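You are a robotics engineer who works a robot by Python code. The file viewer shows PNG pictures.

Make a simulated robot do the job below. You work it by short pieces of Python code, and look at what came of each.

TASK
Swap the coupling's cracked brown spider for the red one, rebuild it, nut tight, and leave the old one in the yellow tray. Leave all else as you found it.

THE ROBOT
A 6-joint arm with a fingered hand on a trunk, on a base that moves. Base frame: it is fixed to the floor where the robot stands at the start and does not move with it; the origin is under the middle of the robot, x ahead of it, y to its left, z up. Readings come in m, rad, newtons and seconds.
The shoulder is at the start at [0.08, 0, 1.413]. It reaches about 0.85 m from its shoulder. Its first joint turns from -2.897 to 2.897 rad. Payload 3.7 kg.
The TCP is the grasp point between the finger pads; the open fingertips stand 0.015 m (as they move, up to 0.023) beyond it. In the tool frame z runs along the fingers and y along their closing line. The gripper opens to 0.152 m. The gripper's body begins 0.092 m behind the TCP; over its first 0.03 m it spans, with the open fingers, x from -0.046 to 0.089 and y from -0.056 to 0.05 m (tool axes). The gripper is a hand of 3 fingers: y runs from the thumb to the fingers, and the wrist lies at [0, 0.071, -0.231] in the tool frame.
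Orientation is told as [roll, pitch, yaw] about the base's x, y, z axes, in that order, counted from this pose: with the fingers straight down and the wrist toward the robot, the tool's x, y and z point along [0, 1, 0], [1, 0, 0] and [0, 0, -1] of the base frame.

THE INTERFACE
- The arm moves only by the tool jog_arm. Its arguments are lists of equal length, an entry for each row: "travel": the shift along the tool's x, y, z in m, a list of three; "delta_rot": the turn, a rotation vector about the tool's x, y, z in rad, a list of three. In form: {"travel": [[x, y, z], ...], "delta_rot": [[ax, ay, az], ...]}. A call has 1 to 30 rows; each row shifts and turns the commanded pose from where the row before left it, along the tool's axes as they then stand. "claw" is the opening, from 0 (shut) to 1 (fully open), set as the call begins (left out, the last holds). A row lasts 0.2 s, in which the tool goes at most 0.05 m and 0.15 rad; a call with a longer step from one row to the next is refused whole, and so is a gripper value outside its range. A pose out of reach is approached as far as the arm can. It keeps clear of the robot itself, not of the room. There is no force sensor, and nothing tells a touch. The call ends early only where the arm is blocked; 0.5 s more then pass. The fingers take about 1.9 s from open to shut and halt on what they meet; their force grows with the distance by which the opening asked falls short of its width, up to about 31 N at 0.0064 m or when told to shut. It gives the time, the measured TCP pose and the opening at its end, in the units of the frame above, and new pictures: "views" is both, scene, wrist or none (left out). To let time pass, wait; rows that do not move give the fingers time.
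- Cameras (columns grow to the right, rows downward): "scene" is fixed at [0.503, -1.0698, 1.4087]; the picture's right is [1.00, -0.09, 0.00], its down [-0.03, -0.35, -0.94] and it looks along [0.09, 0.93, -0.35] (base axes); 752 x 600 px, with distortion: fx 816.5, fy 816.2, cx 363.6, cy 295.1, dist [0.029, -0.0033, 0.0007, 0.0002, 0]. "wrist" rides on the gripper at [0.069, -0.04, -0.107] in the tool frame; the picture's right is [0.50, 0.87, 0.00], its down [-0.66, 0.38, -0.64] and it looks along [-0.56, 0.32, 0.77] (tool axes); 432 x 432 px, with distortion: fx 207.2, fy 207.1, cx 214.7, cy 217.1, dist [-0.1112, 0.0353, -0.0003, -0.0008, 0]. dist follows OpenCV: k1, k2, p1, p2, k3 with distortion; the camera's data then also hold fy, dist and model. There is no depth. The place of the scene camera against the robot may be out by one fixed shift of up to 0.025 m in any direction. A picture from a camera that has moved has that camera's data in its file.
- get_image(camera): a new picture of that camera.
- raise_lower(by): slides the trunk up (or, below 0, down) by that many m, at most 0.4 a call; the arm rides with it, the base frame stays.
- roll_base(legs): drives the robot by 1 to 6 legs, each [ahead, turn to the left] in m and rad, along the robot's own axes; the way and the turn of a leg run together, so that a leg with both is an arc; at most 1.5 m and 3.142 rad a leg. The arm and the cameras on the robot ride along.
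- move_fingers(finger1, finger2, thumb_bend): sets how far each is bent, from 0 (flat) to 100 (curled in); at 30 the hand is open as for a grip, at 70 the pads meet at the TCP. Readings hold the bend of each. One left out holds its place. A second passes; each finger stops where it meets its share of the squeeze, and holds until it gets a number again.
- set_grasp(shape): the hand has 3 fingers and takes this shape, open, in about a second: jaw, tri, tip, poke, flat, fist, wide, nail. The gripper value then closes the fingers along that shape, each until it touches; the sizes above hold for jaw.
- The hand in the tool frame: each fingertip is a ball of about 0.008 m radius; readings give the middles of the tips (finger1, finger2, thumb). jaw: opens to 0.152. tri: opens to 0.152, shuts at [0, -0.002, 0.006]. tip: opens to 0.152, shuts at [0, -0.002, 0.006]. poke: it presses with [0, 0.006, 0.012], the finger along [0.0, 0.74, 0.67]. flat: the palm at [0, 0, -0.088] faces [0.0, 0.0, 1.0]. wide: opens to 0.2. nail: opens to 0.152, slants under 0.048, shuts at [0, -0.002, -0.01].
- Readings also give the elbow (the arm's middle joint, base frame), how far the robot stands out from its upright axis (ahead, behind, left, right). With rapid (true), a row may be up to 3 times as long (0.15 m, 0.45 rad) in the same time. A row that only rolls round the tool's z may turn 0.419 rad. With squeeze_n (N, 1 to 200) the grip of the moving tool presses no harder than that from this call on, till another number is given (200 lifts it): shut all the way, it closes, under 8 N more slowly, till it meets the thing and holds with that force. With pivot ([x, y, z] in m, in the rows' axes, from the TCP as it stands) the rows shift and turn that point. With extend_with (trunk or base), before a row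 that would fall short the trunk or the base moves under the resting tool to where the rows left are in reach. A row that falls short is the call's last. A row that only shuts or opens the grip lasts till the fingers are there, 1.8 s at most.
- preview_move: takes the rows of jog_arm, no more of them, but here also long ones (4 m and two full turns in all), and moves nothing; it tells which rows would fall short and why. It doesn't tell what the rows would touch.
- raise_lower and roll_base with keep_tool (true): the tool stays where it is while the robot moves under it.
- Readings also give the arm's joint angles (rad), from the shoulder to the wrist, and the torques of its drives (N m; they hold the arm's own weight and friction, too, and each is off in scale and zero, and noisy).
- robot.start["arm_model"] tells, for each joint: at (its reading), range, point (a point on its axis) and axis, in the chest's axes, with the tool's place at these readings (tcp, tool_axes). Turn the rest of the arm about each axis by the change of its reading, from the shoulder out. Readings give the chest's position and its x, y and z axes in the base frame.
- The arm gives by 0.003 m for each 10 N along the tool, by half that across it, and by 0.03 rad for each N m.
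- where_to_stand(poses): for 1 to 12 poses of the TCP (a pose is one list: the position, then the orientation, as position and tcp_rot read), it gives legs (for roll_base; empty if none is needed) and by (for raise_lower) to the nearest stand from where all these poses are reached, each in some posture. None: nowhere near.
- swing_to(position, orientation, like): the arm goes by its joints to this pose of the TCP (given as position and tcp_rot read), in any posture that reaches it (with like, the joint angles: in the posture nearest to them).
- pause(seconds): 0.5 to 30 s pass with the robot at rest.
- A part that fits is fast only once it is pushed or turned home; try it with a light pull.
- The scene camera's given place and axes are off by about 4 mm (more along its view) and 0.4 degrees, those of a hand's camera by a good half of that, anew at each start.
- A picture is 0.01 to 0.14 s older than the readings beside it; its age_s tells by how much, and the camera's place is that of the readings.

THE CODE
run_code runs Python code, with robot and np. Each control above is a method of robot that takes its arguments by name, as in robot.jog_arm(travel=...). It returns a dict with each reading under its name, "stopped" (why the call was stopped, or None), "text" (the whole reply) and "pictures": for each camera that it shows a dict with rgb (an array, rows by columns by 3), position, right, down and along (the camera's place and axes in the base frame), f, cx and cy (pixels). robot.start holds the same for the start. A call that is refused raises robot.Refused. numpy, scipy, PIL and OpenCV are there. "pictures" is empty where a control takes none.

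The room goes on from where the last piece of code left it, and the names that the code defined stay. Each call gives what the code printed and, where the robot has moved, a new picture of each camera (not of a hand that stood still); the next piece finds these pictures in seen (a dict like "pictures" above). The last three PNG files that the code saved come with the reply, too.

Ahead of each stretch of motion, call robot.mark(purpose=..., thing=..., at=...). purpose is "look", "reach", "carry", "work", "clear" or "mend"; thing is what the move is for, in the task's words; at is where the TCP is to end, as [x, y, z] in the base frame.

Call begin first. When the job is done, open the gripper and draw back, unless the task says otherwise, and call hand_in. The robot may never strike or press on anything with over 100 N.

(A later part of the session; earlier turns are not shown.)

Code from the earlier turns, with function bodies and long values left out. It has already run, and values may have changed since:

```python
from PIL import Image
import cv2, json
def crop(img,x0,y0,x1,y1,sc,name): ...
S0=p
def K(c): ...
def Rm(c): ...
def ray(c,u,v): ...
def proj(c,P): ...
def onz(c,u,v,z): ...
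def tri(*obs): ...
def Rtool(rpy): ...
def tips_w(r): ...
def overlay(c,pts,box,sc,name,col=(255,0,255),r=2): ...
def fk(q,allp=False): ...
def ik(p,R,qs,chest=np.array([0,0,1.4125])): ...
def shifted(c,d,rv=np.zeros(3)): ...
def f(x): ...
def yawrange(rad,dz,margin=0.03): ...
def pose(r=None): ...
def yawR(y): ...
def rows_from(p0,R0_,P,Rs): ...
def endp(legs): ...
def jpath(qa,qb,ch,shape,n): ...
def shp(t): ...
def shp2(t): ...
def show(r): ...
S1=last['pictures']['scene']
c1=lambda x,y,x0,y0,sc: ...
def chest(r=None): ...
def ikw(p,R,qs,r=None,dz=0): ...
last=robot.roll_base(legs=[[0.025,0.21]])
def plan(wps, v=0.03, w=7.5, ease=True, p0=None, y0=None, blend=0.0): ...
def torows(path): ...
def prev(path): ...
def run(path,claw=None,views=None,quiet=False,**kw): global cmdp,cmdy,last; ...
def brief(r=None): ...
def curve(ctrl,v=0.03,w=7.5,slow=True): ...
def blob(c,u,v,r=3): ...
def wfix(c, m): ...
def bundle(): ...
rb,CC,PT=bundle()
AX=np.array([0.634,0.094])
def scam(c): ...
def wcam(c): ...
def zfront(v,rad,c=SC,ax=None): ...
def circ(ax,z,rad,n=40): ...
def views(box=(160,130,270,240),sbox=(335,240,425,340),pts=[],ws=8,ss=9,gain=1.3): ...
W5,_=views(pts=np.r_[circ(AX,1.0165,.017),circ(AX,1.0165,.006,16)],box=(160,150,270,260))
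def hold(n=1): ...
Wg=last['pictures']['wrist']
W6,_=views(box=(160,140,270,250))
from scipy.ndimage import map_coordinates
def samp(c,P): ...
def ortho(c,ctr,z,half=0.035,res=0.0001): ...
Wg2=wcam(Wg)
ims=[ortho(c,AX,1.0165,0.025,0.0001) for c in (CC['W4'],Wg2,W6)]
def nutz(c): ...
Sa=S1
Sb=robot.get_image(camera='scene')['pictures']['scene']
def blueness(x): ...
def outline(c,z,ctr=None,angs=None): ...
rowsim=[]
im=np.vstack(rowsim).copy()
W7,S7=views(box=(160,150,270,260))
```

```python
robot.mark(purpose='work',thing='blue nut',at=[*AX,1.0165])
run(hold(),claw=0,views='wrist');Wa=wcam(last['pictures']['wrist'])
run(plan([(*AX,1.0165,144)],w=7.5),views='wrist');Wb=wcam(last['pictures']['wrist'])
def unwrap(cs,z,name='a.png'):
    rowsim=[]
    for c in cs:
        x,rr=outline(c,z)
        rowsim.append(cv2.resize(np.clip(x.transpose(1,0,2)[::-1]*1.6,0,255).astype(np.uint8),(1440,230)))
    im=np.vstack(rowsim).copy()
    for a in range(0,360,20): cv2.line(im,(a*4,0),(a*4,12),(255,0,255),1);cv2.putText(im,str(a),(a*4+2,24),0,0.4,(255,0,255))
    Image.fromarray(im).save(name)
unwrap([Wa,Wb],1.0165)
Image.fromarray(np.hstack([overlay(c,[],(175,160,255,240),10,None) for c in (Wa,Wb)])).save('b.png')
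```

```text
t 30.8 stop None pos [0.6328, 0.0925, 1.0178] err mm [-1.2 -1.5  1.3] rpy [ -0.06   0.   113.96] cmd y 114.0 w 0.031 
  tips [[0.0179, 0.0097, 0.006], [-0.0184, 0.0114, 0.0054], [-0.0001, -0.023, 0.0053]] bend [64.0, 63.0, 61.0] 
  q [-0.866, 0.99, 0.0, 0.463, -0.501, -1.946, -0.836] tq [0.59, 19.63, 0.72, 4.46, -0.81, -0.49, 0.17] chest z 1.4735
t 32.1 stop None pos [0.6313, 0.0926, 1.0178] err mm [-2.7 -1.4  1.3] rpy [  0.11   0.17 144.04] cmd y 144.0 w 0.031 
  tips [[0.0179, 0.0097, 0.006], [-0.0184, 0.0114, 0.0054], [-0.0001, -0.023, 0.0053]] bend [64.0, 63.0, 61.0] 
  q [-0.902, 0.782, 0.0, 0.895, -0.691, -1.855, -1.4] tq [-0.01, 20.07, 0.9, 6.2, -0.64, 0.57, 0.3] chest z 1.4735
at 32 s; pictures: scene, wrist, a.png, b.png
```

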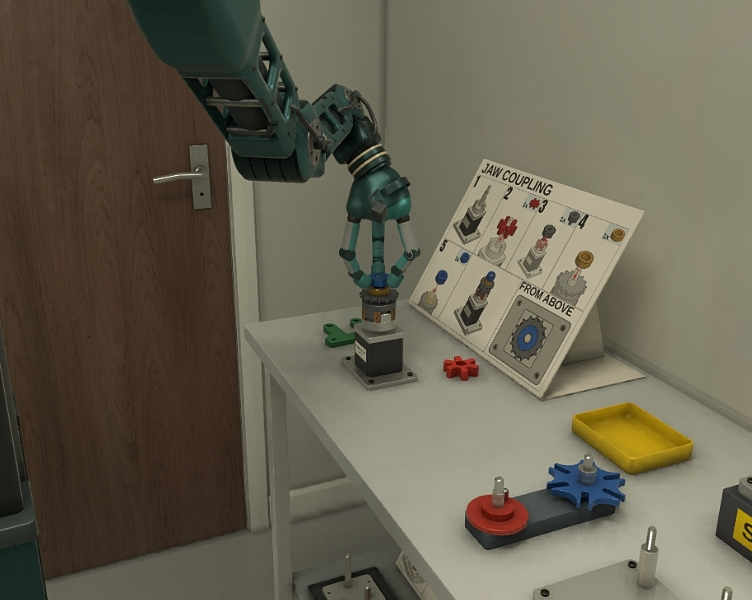

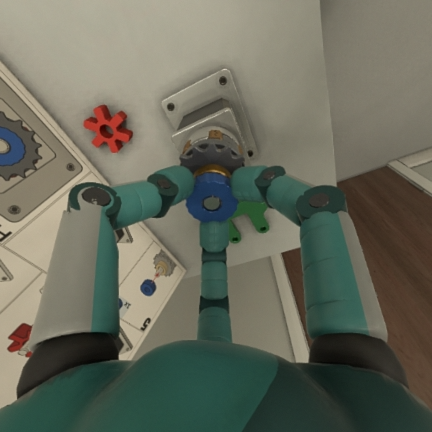

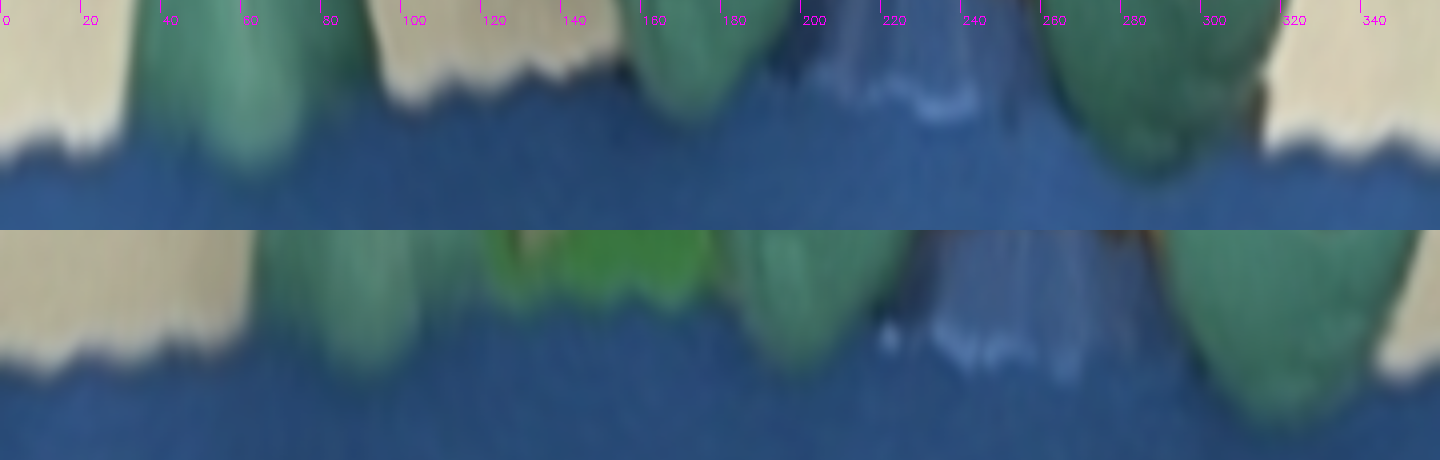

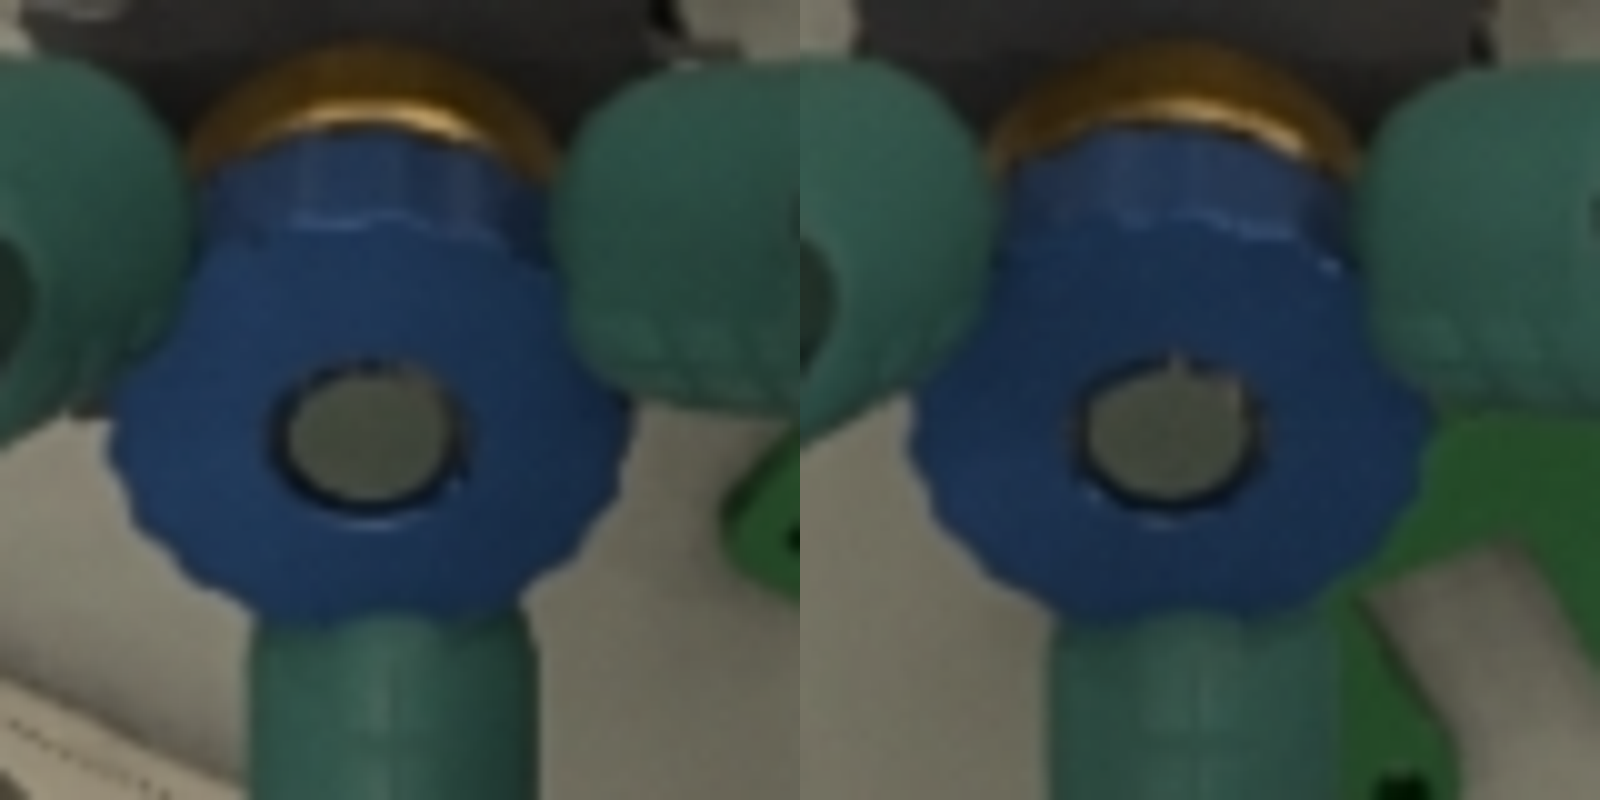

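```python
robot.mark(purpose='work',thing='blue nut',at=[*AX,1.0165])
run(plan([(*AX,1.016,234)],w=10),views='both');E2=last
turned=240
def stroke_off(z,y0=114,y1=234):
    global turned
    run(np.r_[hold(1),plan([(*AX,z,y0)],w=15)],claw=0.29,views='both',quiet=True);a=last
    run(hold(),claw=0,quiet=True);print('grip',last['gripper_width'],last['position'],last['joint torques'])
    run(plan([(*AX,z+0.0005,y1)],w=10),views='both');turned+=y1-y0
    return a,last
a3,E3=stroke_off(1.015)
def cmp(rs,box=(175,160,255,245),sbox=(360,262,400,302)):
    top=[overlay(r['pictures']['wrist'],[],box,6,None) for r in rs]
    bot=[overlay(r['pictures']['scene'],[],sbox,12,None) for r in rs]
    Image.fromarray(np.clip(np.vstack([np.hstack(top),np.hstack(bot)])*1.4,0,255).astype(np.uint8)).save('a.png')
cmp([E2,a3,E3])
```

```text
t 34.4 stop None pos [0.6344, 0.0923, 1.0184] err mm [ 0.4 -1.7  2.4] rpy [  0.29   0.23 234.29] cmd y 234.0 w 0.0314 
  tips [[0.0173, 0.0098, 0.0043], [-0.0184, 0.0114, 0.0054], [0.0001, -0.0215, 0.005]] bend [64.0, 63.0, 61.0] 
  q [-0.798, 0.469, 0.0, 1.48, -0.141, -1.262, -2.944] tq [-0.91, 15.88, 0.72, 6.73, 0.55, 1.4, 0.34] chest z 1.4731
grip 0.0278 [0.6334, 0.0936, 1.0173] [-0.5, 18.78, 0.76, 4.66, -0.32, -0.47, 0.04]
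t 42.0 stop None pos [0.6334, 0.0915, 1.0168] err mm [-0.6 -2.5  1.3] rpy [  0.17   0.46 234.12] cmd y 234.0 w 0.0283 
  tips [[0.0186, 0.0103, 0.0053], [-0.0188, 0.0112, 0.006], [0.0006, -0.0215, 0.0065]] bend [64.0, 63.0, 62.0] 
  q [-0.796, 0.466, 0.0, 1.478, -0.14, -1.253, -2.943] tq [-1.42, 15.68, 0.77, 6.54, 0.51, 1.45, 0.32] chest z 1.4724
at 42 s; pictures: scene, wrist, a.png
```

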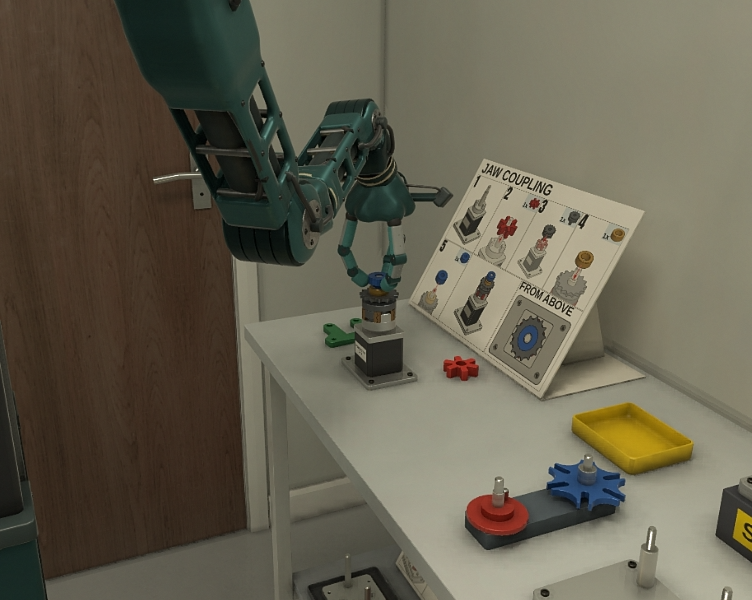

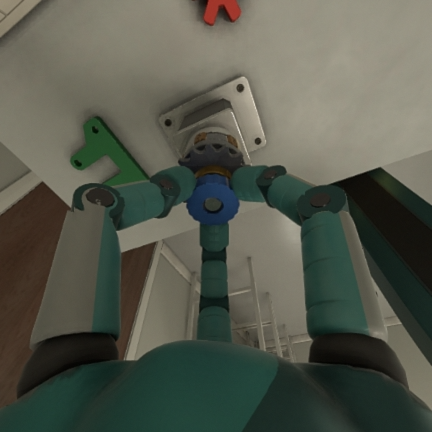

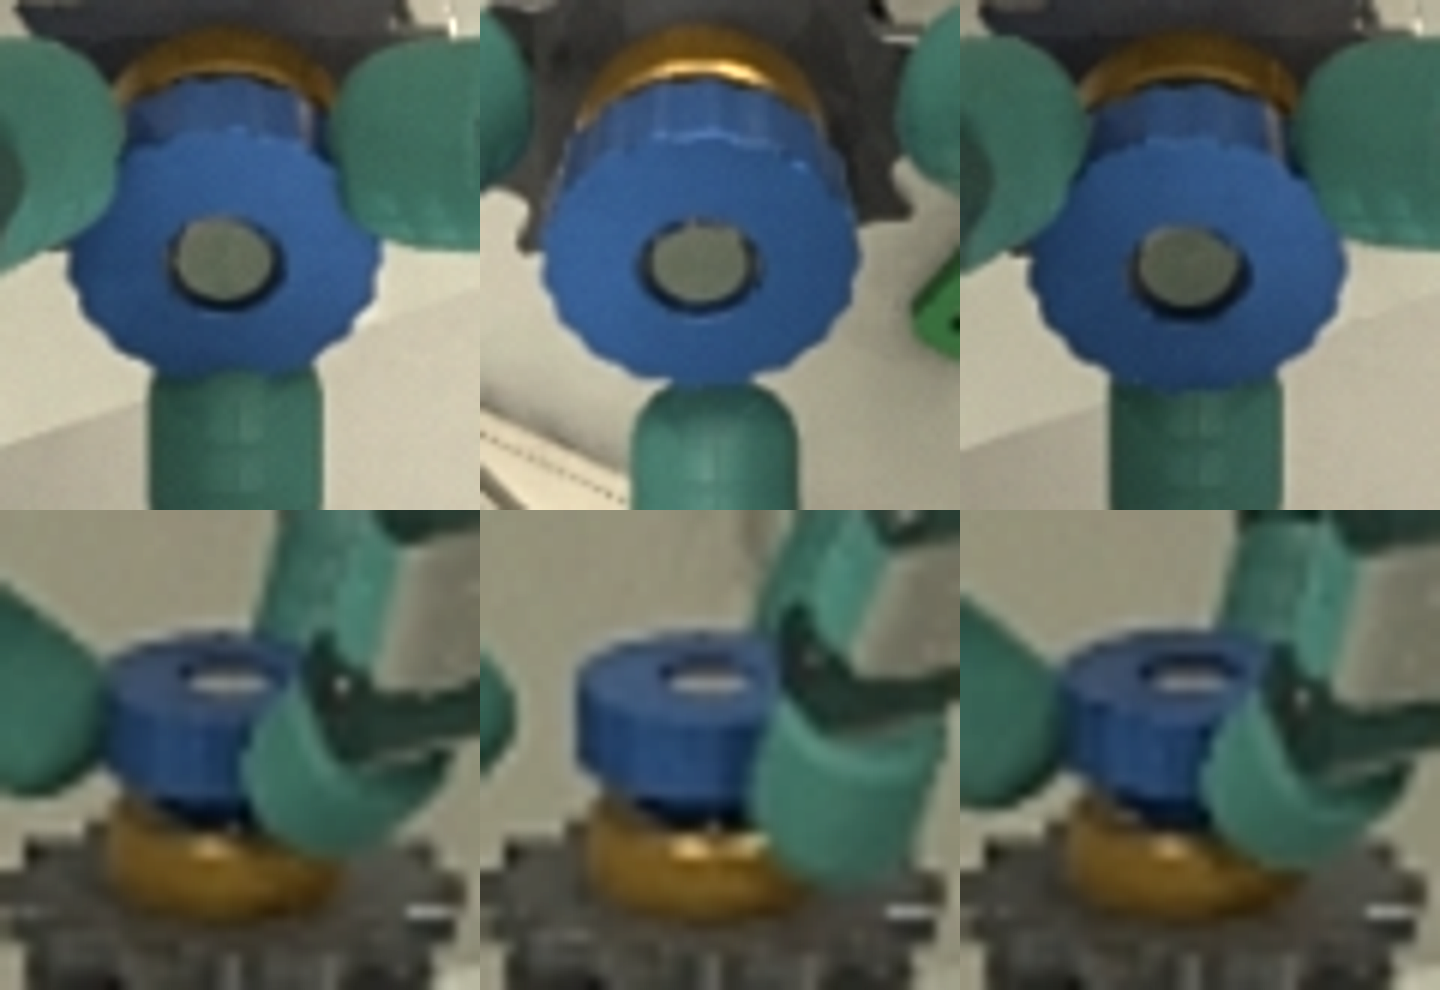

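```python
robot.mark(purpose='work',thing='blue nut',at=[*AX,1.019])
run(plan([(*AX,1.0195,234)],v=0.002),views='both');cmp([E2,E3,last])
```

```text
t 42.9 stop None pos [0.6333, 0.0914, 1.0171] err mm [-0.7 -2.6 -2.4] rpy [  0.11   0.34 234.24] cmd y 234.0 w 0.0283 
  tips [[0.0186, 0.0103, 0.0053], [-0.0188, 0.0112, 0.006], [0.0006, -0.0215, 0.0065]] bend [64.0, 63.0, 62.0] 
  q [-0.798, 0.466, 0.0, 1.484, -0.141, -1.26, -2.943] tq [-1.84, 17.86, 0.85, 7.25, 0.66, 1.33, 0.4] chest z 1.4724
at 43 s; pictures: scene, wrist, a.png
```

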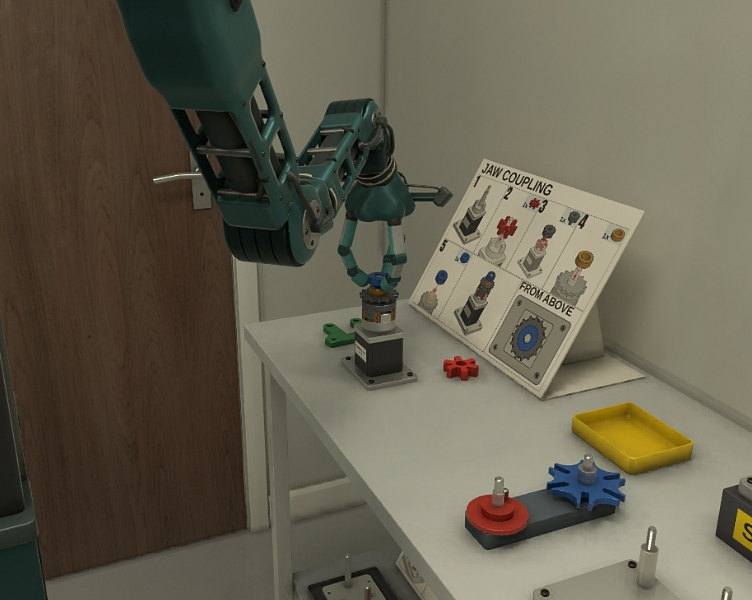

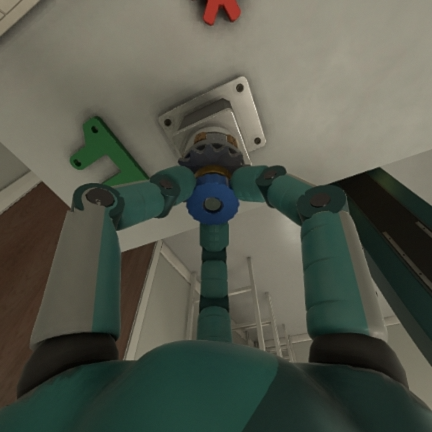

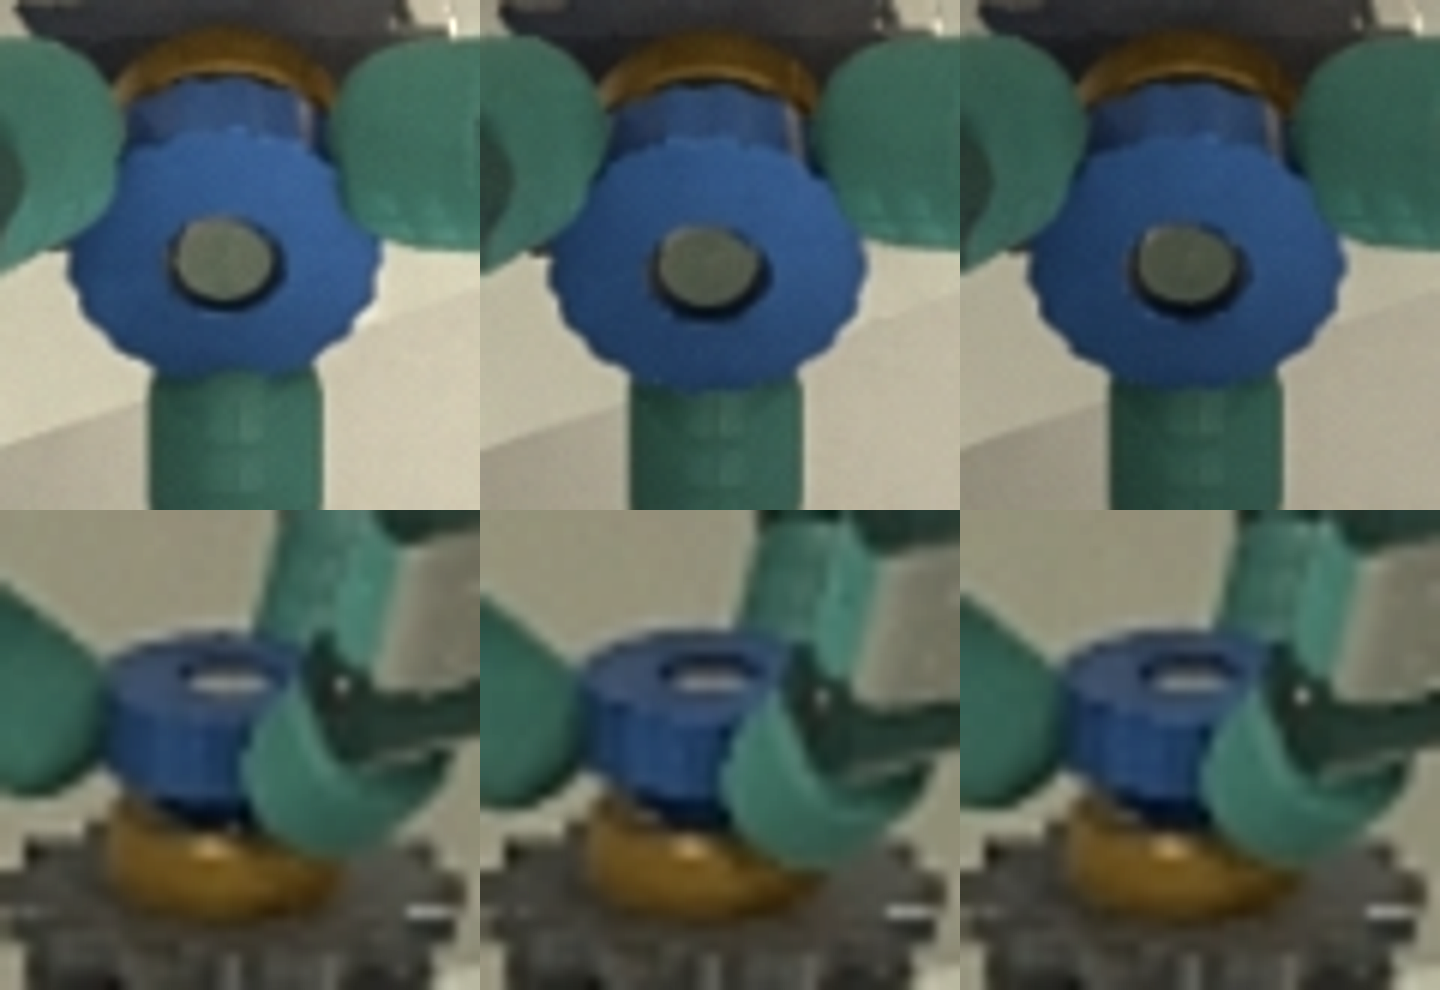

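```python
def stroke_off(z,up=0.0045,y0=114,y1=234):
    global turned
    run(np.r_[hold(1),plan([(*AX,z,y0)],w=15)],claw=0.29,views='both',quiet=True);a=last
    run(hold(),claw=0,quiet=True);print('grip',last['gripper_width'],last['position'],last['joint torques'])
    run(plan([(*AX,z+up,y1)],w=10),views='both');turned+=y1-y0;print('turned',turned)
    return a,last
robot.mark(purpose='work',thing='blue nut',at=[*AX,1.02])
a4,E4=stroke_off(1.0155);cmp([E3,a4,E4])
```

```text
grip 0.0305 [0.6327, 0.0939, 1.0175] [-0.06, 18.46, 0.7, 4.13, -0.39, -0.87, 0.02]
t 50.2 stop None pos [0.6328, 0.0923, 1.0177] err mm [-1.2 -1.7 -2.3] rpy [ -0.17   0.   234.12] cmd y 234.0 w 0.0305 
  tips [[0.0181, 0.0117, 0.0052], [-0.0178, 0.0102, 0.0055], [0.0002, -0.0221, 0.0051]] bend [64.0, 64.0, 61.0] 
  q [-0.796, 0.468, 0.0, 1.484, -0.136, -1.265, -2.941] tq [0.02, 20.19, 0.58, 9.41, -0.04, 2.18, 0.18] chest z 1.4736
turned 480
at 50 s; pictures: scene, wrist, a.png
```

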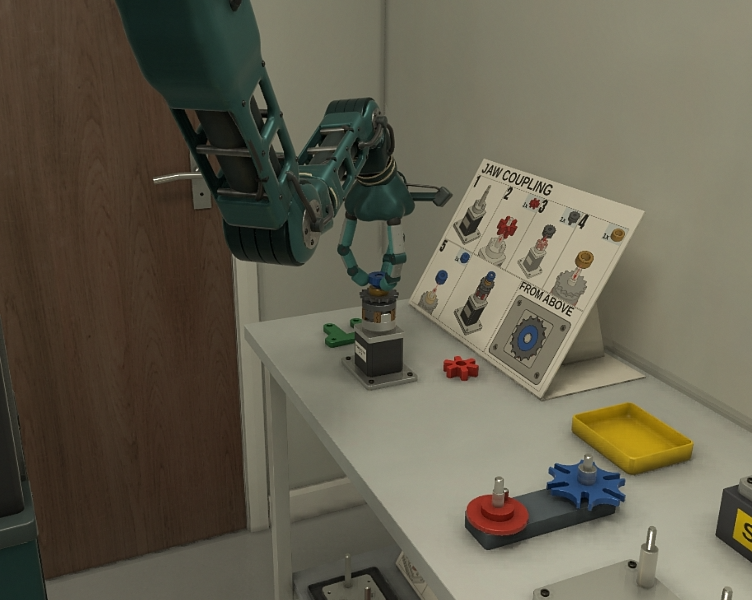

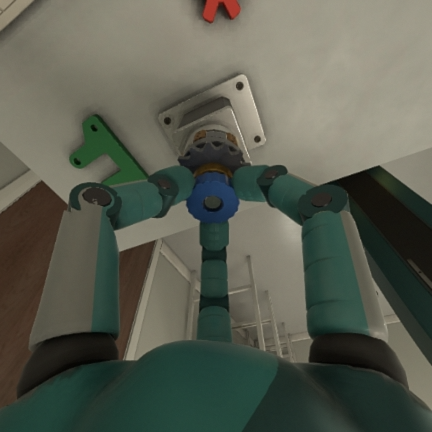

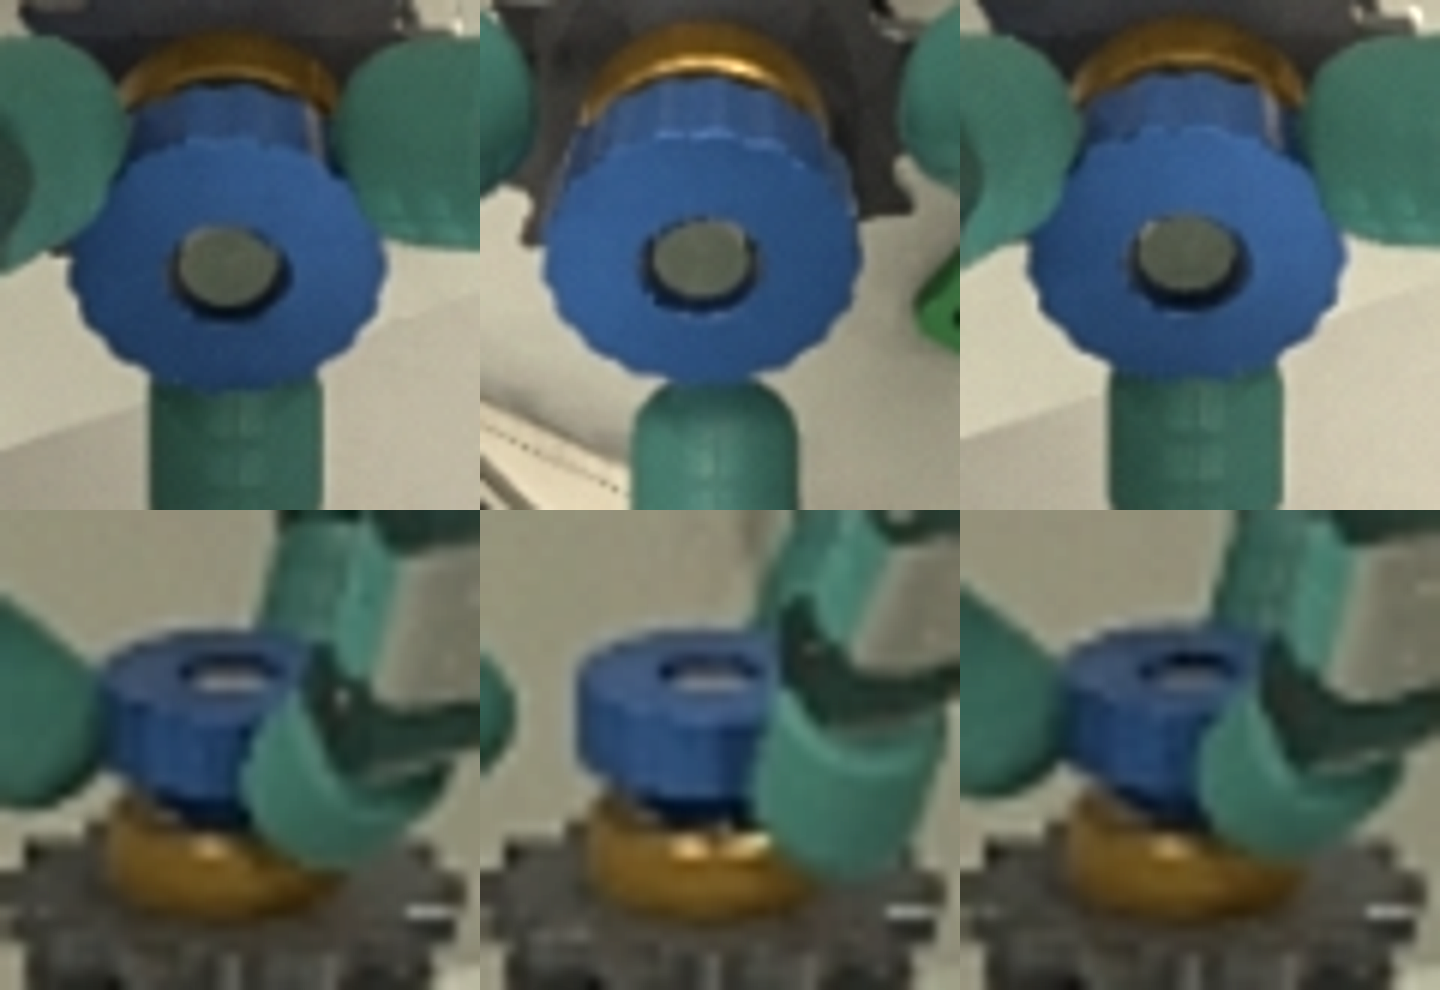

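```python
robot.mark(purpose='work',thing='blue nut',at=[*AX,1.021])
Es=[E4]
for k in range(2):
    a,E=stroke_off(1.0145+turned/360*0.0012);Es.append(E)
    if E['stopped'] or E['joint torques'][3]<7.9: break
cmp(Es)
```

```text
grip 0.0277 [0.6342, 0.0933, 1.0153] [-0.42, 18.07, 0.86, 4.23, -0.29, -0.58, 0.08]
t 57.8 stop None pos [0.6323, 0.093, 1.0166] err mm [-1.7 -1.  -4. ] rpy [  0.     0.06 234.18] cmd y 234.0 w 0.028 
  tips [[0.0193, 0.0113, 0.0048], [-0.019, 0.0109, 0.0063], [-0.0005, -0.0224, 0.0062]] bend [63.0, 63.0, 62.0] 
  q [-0.798, 0.468, 0.0, 1.48, -0.138, -1.262, -2.943] tq [-0.87, 20.33, 1.09, 8.78, 0.4, 1.64, 0.29] chest z 1.4736
turned 600
grip 0.0281 [0.6324, 0.0927, 1.0164] [-0.08, 19.98, 0.76, 5.42, -0.67, -0.83, 0.01]
t 65.2 stop None pos [0.6329, 0.0921, 1.0178] err mm [-1.1 -1.9 -3.2] rpy [  0.11   0.17 234.12] cmd y 234.0 w 0.0276 
  tips [[0.0183, 0.0098, 0.0057], [-0.0194, 0.0106, 0.0061], [-0.0003, -0.0224, 0.0062]] bend [64.0, 63.0, 62.0] 
  q [-0.798, 0.468, 0.0, 1.485, -0.143, -1.265, -2.943] tq [-1.14, 22.52, 0.66, 10.6, 0.2, 2.34, 0.29] chest z 1.4734
turned 720
at 65 s; pictures: scene, wrist, a.png
```

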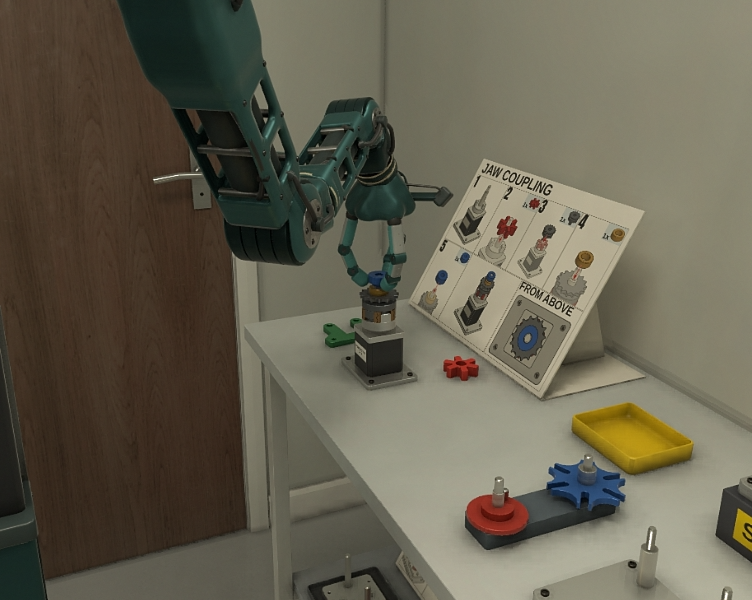

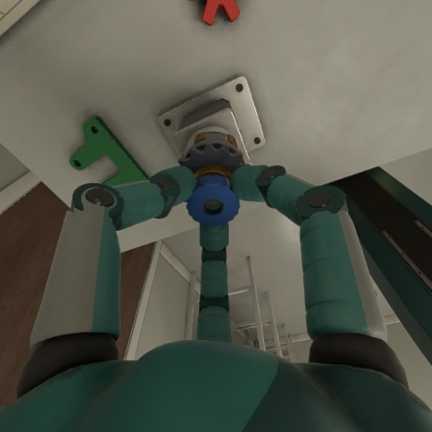

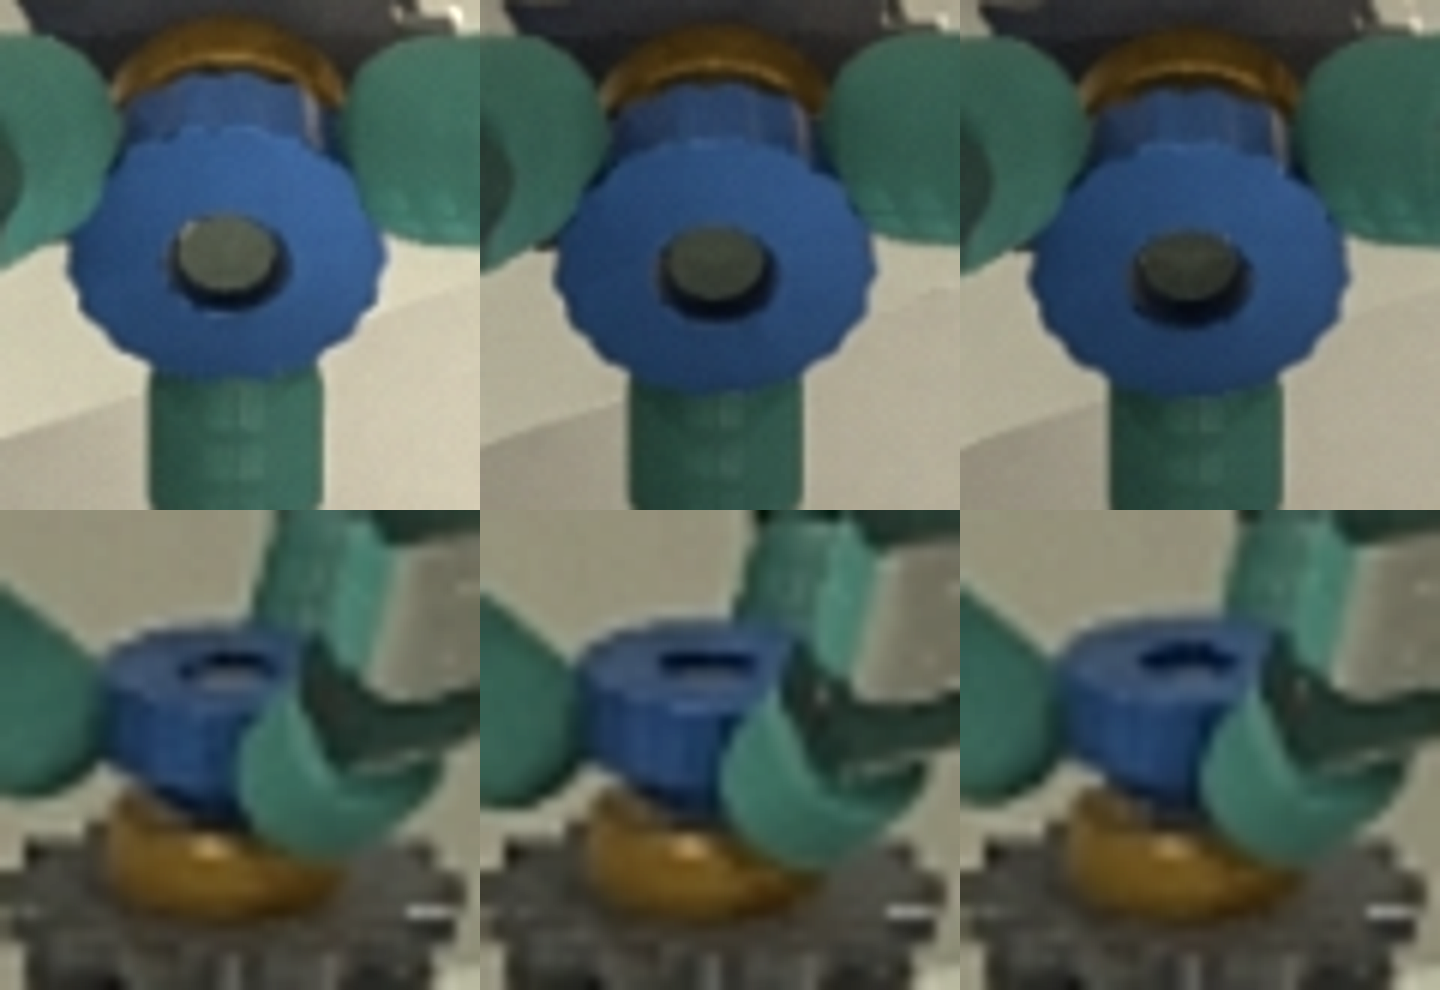

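```python
robot.mark(purpose='work',thing='blue nut',at=[*AX,1.023])
Es=[last]
for k in range(2):
    a,E=stroke_off(1.015+turned/360*0.0015,up=0.004);Es.append(E)
    if E['stopped'] or E['joint torques'][3]<7.9: break
cmp(Es)
```

```text
grip 0.031 [0.633, 0.0933, 1.0199] [0.01, 18.12, 0.68, 4.46, -0.38, -0.65, 0.0]
t 72.7 stop None pos [0.633, 0.0924, 1.0194] err mm [-1.  -1.6 -2.6] rpy [ -0.23   0.   234.06] cmd y 234.0 w 0.0303 
  tips [[0.0187, 0.0107, 0.0058], [-0.0184, 0.0101, 0.0063], [0.0002, -0.0219, 0.0045]] bend [63.0, 63.0, 62.0] 
  q [-0.796, 0.471, 0.0, 1.485, -0.136, -1.272, -2.943] tq [-0.09, 20.5, 0.83, 9.51, 0.02, 2.25, 0.18] chest z 1.4735
turned 840
grip 0.0313 [0.6317, 0.0937, 1.0207] [0.47, 18.11, 0.8, 4.39, -0.53, -0.7, 0.08]
t 80.0 stop None pos [0.6341, 0.0908, 1.0205] err mm [ 0.1 -3.2 -2. ] rpy [  0.23   0.06 233.83] cmd y 234.0 w 0.0311 
  tips [[0.0169, 0.0104, 0.0039], [-0.0188, 0.0107, 0.0053], [-0.0001, -0.0231, 0.0054]] bend [64.0, 63.0, 61.0] 
  q [-0.798, 0.469, 0.0, 1.491, -0.145, -1.274, -2.939] tq [-0.79, 20.35, 0.95, 9.03, 0.38, 2.08, 0.34] chest z 1.4737
turned 960
at 80 s; pictures: scene, wrist, a.png
```

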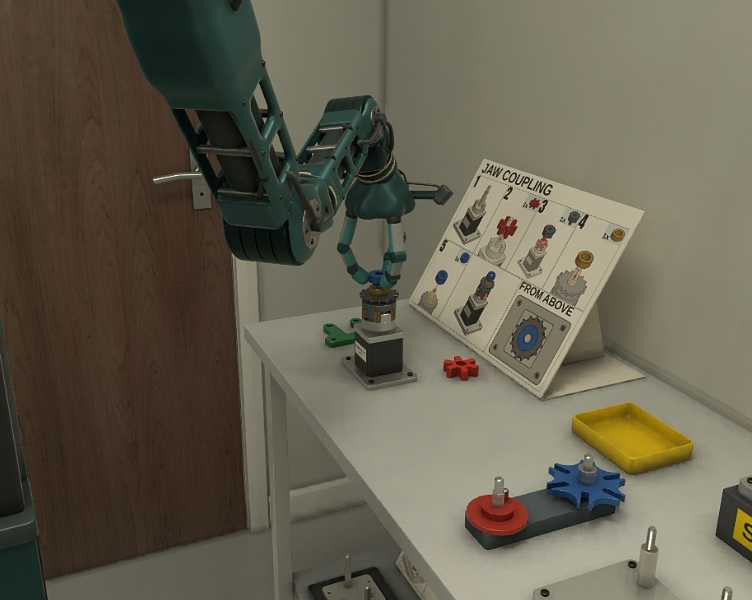

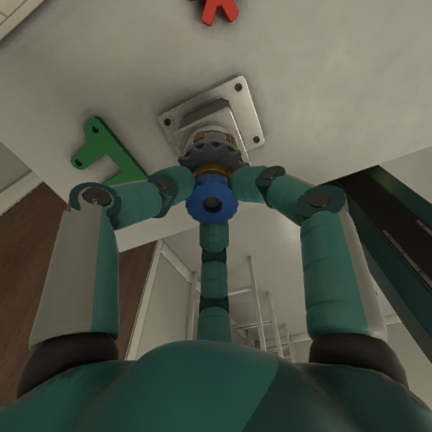

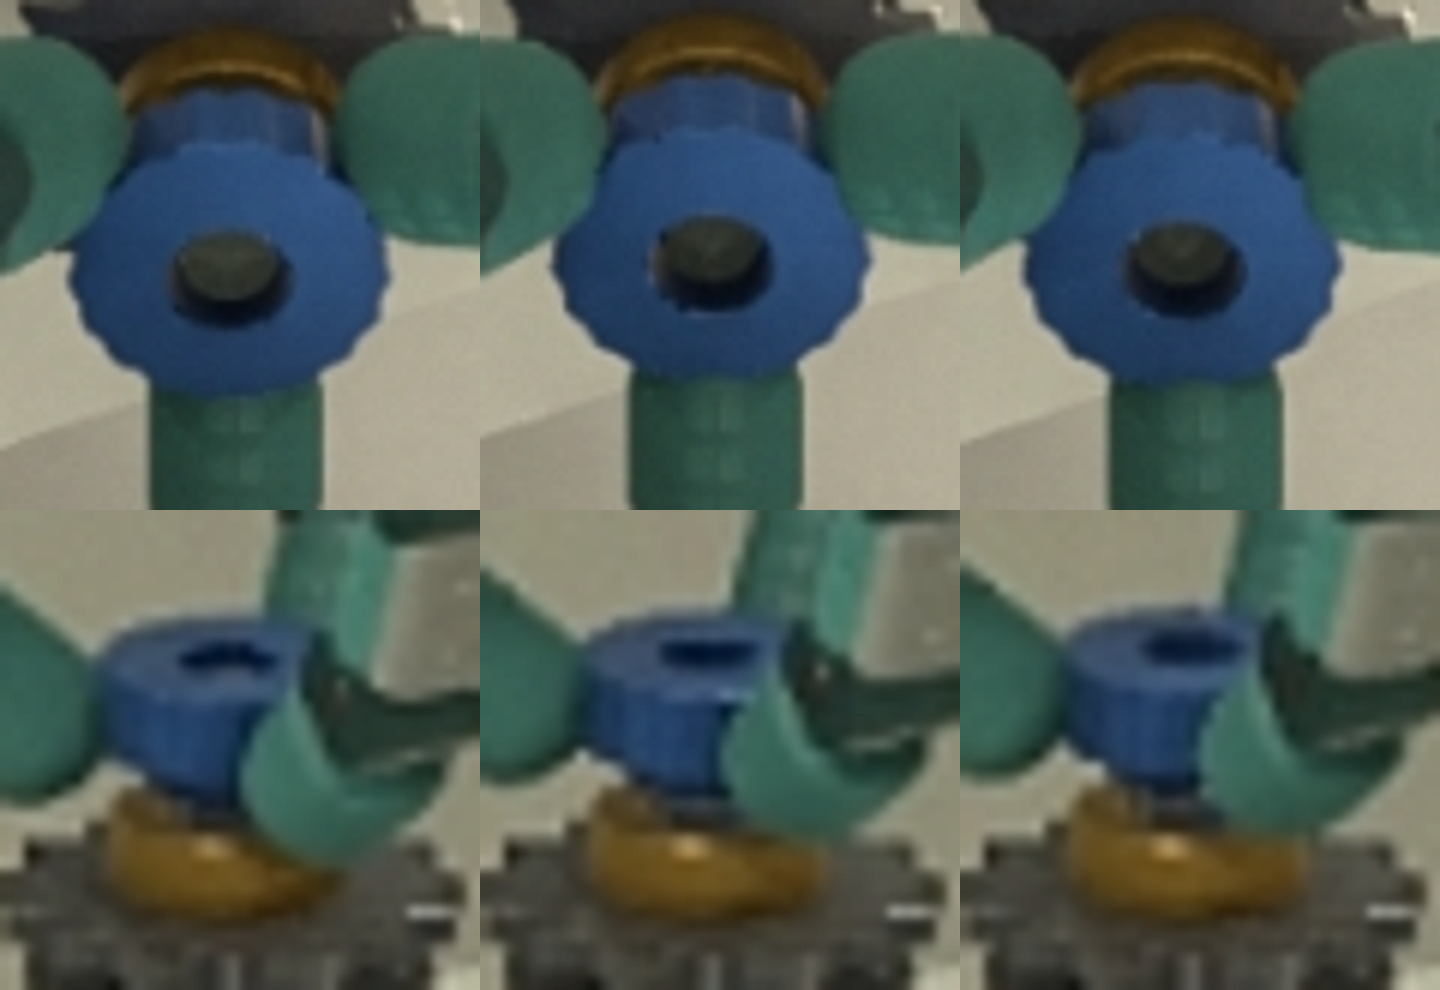

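```python
def ystart(z):
    for y in range(112,150,2):
        q,e=ikw([*AX,z+0.001],yawR(y),[-0.87,0.95,0,0.55,-0.55,-1.95,-0.9])
        if e<1e-4 and q[5]>-1.99 and q[3]>0.4: return y
robot.mark(purpose='work',thing='blue nut',at=[*AX,1.025])
Es=[]
for k in range(3):
    z=1.0145+turned/360*0.0015
    a,E=stroke_off(z,up=0.004,y0=ystart(z));Es.append(E)
    if E['stopped'] or E['joint torques'][3]<7.9: break
cmp(Es,sbox=(360,258,400,298))
```

```text
grip 0.0288 [0.6321, 0.0932, 1.0188] [1.11, 20.22, 0.93, 5.49, -1.02, -0.68, 0.22]
t 88.4 stop None pos [0.635, 0.0919, 1.0203] err mm [ 1.  -2.1 -2.2] rpy [  0.4    0.   234.35] cmd y 234.0 w 0.0286 
  tips [[0.0185, 0.0105, 0.0057], [-0.0196, 0.0107, 0.0064], [0.0009, -0.0222, 0.0052]] bend [64.0, 63.0, 62.0] 
  q [-0.798, 0.471, 0.0, 1.484, -0.143, -1.272, -2.946] tq [-0.44, 20.94, 1.03, 9.64, 0.23, 2.1, 0.26] chest z 1.4727
turned 1080
grip 0.031 [0.6327, 0.0945, 1.0194] [-0.21, 19.08, 0.71, 4.16, -0.38, -0.68, 0.04]
t 96.8 stop None pos [0.6332, 0.0929, 1.0214] err mm [-0.8 -1.1 -1.6] rpy [  0.06   0.11 234.06] cmd y 234.0 w 0.0312 
  tips [[0.0172, 0.0108, 0.0052], [-0.0178, 0.0117, 0.0052], [-0.0005, -0.0212, 0.0043]] bend [64.0, 64.0, 62.0] 
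  q [-0.798, 0.469, 0.0, 1.487, -0.14, -1.271, -2.941] tq [-0.93, 19.87, 0.6, 8.47, 0.35, 1.88, 0.38] chest z 1.473
turned 1202
grip 0.0266 [0.634, 0.0943, 1.0201] [0.43, 19.05, 1.02, 4.17, -0.42, -0.48, 0.11]
t 104.3 stop None pos [0.6347, 0.0919, 1.0202] err mm [ 0.7 -2.1 -3.3] rpy [ -0.23   0.11 234.01] cmd y 234.0 w 0.0272 
  tips [[0.0182, 0.0092, 0.0057], [-0.0193, 0.0111, 0.0066], [0.0003, -0.0219, 0.0059]] bend [64.0, 63.0, 62.0] 
  q [-0.794, 0.471, 0.0, 1.487, -0.136, -1.271, -2.941] tq [-1.32, 19.41, 0.92, 8.51, 0.42, 1.9, 0.33] chest z 1.473
turned 1324
at 104 s; pictures: scene, wrist, a.png
```

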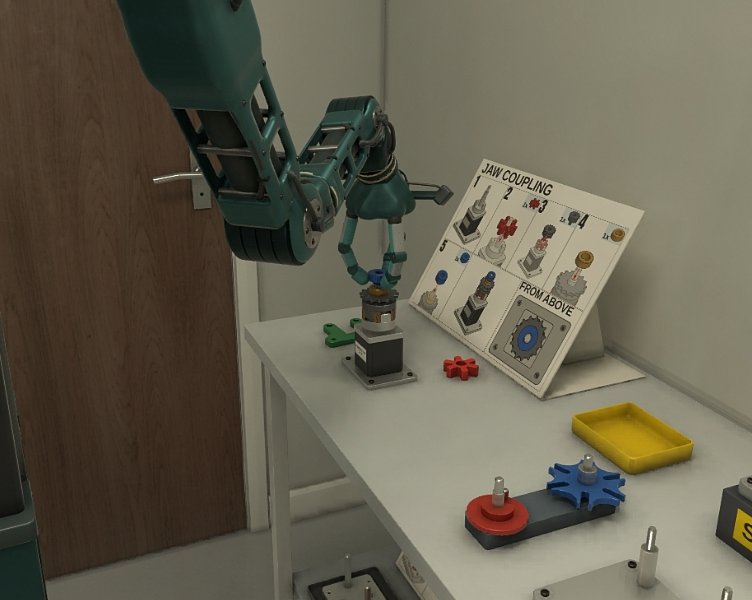

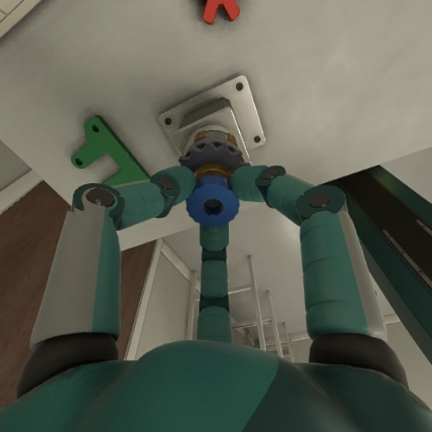

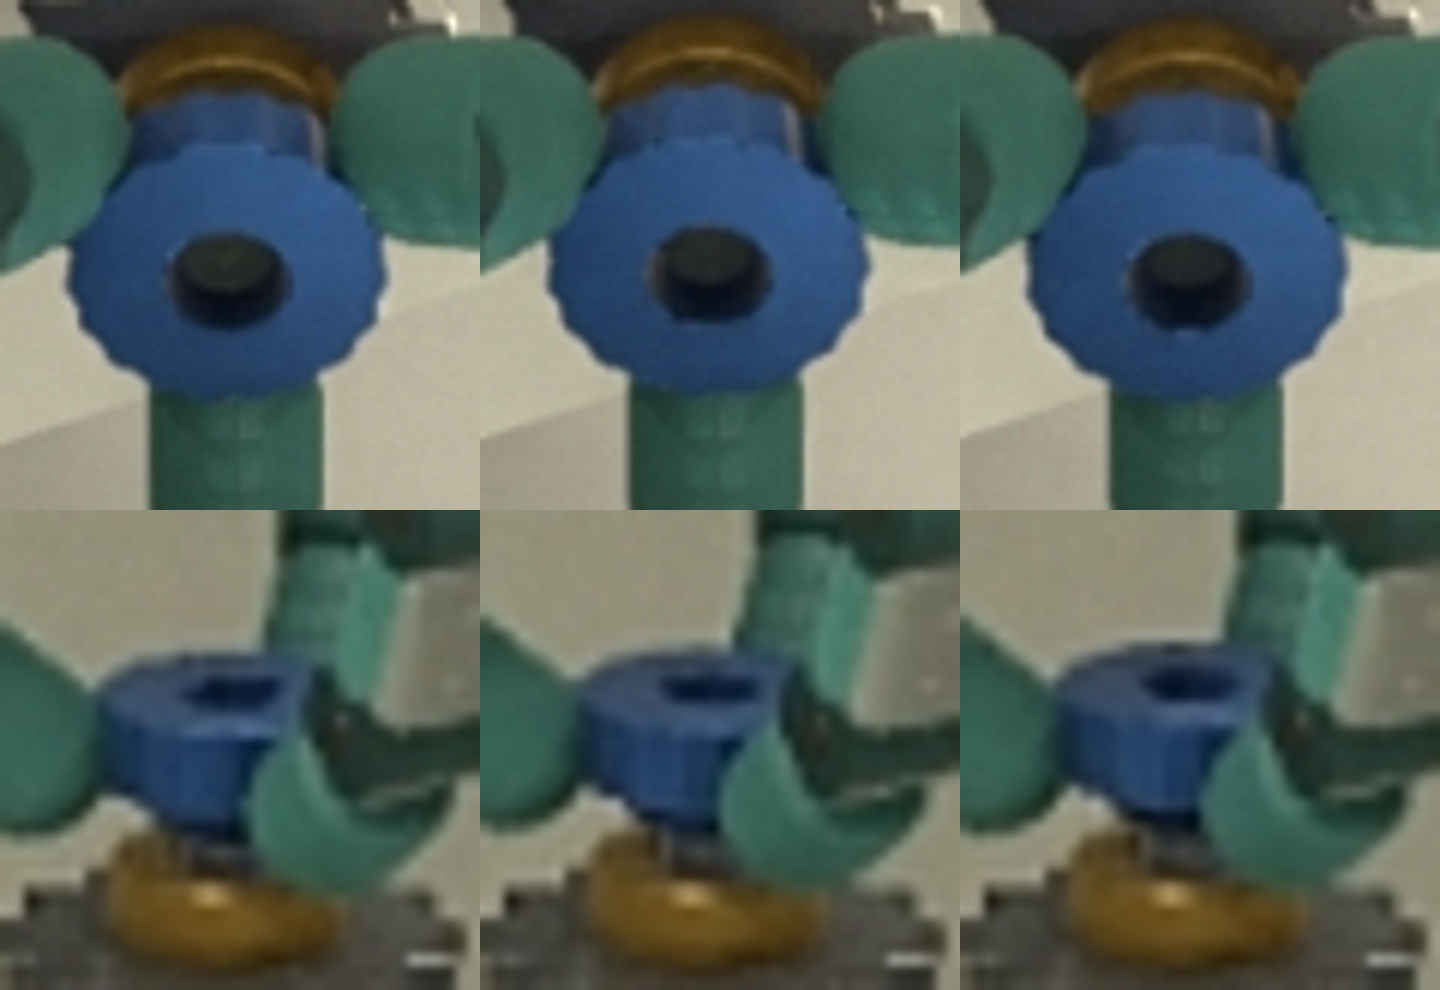

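```python
robot.mark(purpose='work',thing='blue nut',at=[*AX,1.027])
Es=[]
for k in range(3):
    z=1.0148+turned/360*0.0015
    a,E=stroke_off(z,up=0.004,y0=ystart(z));Es.append(E)
    if E['stopped'] or E['joint torques'][3]<7.7: break
cmp(Es,sbox=(360,258,400,298))
```

```text
grip 0.0293 [0.6342, 0.0934, 1.021] [-0.28, 19.37, 0.7, 5.16, -0.29, -0.35, 0.12]
t 112.0 stop None pos [0.6337, 0.0937, 1.0218] err mm [-0.3 -0.3 -2.5] rpy [  0.11   0.11 234.06] cmd y 234.0 w 0.0291 
  tips [[0.0191, 0.0107, 0.0054], [-0.0178, 0.0105, 0.0058], [-0.0004, -0.0208, 0.0046]] bend [63.0, 63.0, 62.0] 
  q [-0.799, 0.471, 0.0, 1.489, -0.143, -1.272, -2.941] tq [-1.09, 20.19, 0.89, 8.99, 0.52, 1.94, 0.35] chest z 1.4733
turned 1444
grip 0.0315 [0.6336, 0.0948, 1.0191] [0.27, 19.02, 0.91, 4.2, -0.65, -1.14, -0.03]
t 120.9 stop None pos [0.6329, 0.0929, 1.0246] err mm [-1.1 -1.1 -0.2] rpy [ -0.11  -0.06 233.72] cmd y 234.0 w 0.0323 
  tips [[0.0171, 0.011, 0.0049], [-0.0175, 0.0101, 0.0044], [0.0005, -0.0233, 0.0059]] bend [64.0, 64.0, 61.0] 
  q [-0.796, 0.478, 0.0, 1.494, -0.14, -1.288, -2.936] tq [0.17, 14.59, 0.81, 5.66, -0.12, 0.57, 0.01] chest z 1.4728
turned 1566
at 121 s; pictures: scene, wrist, a.png
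```

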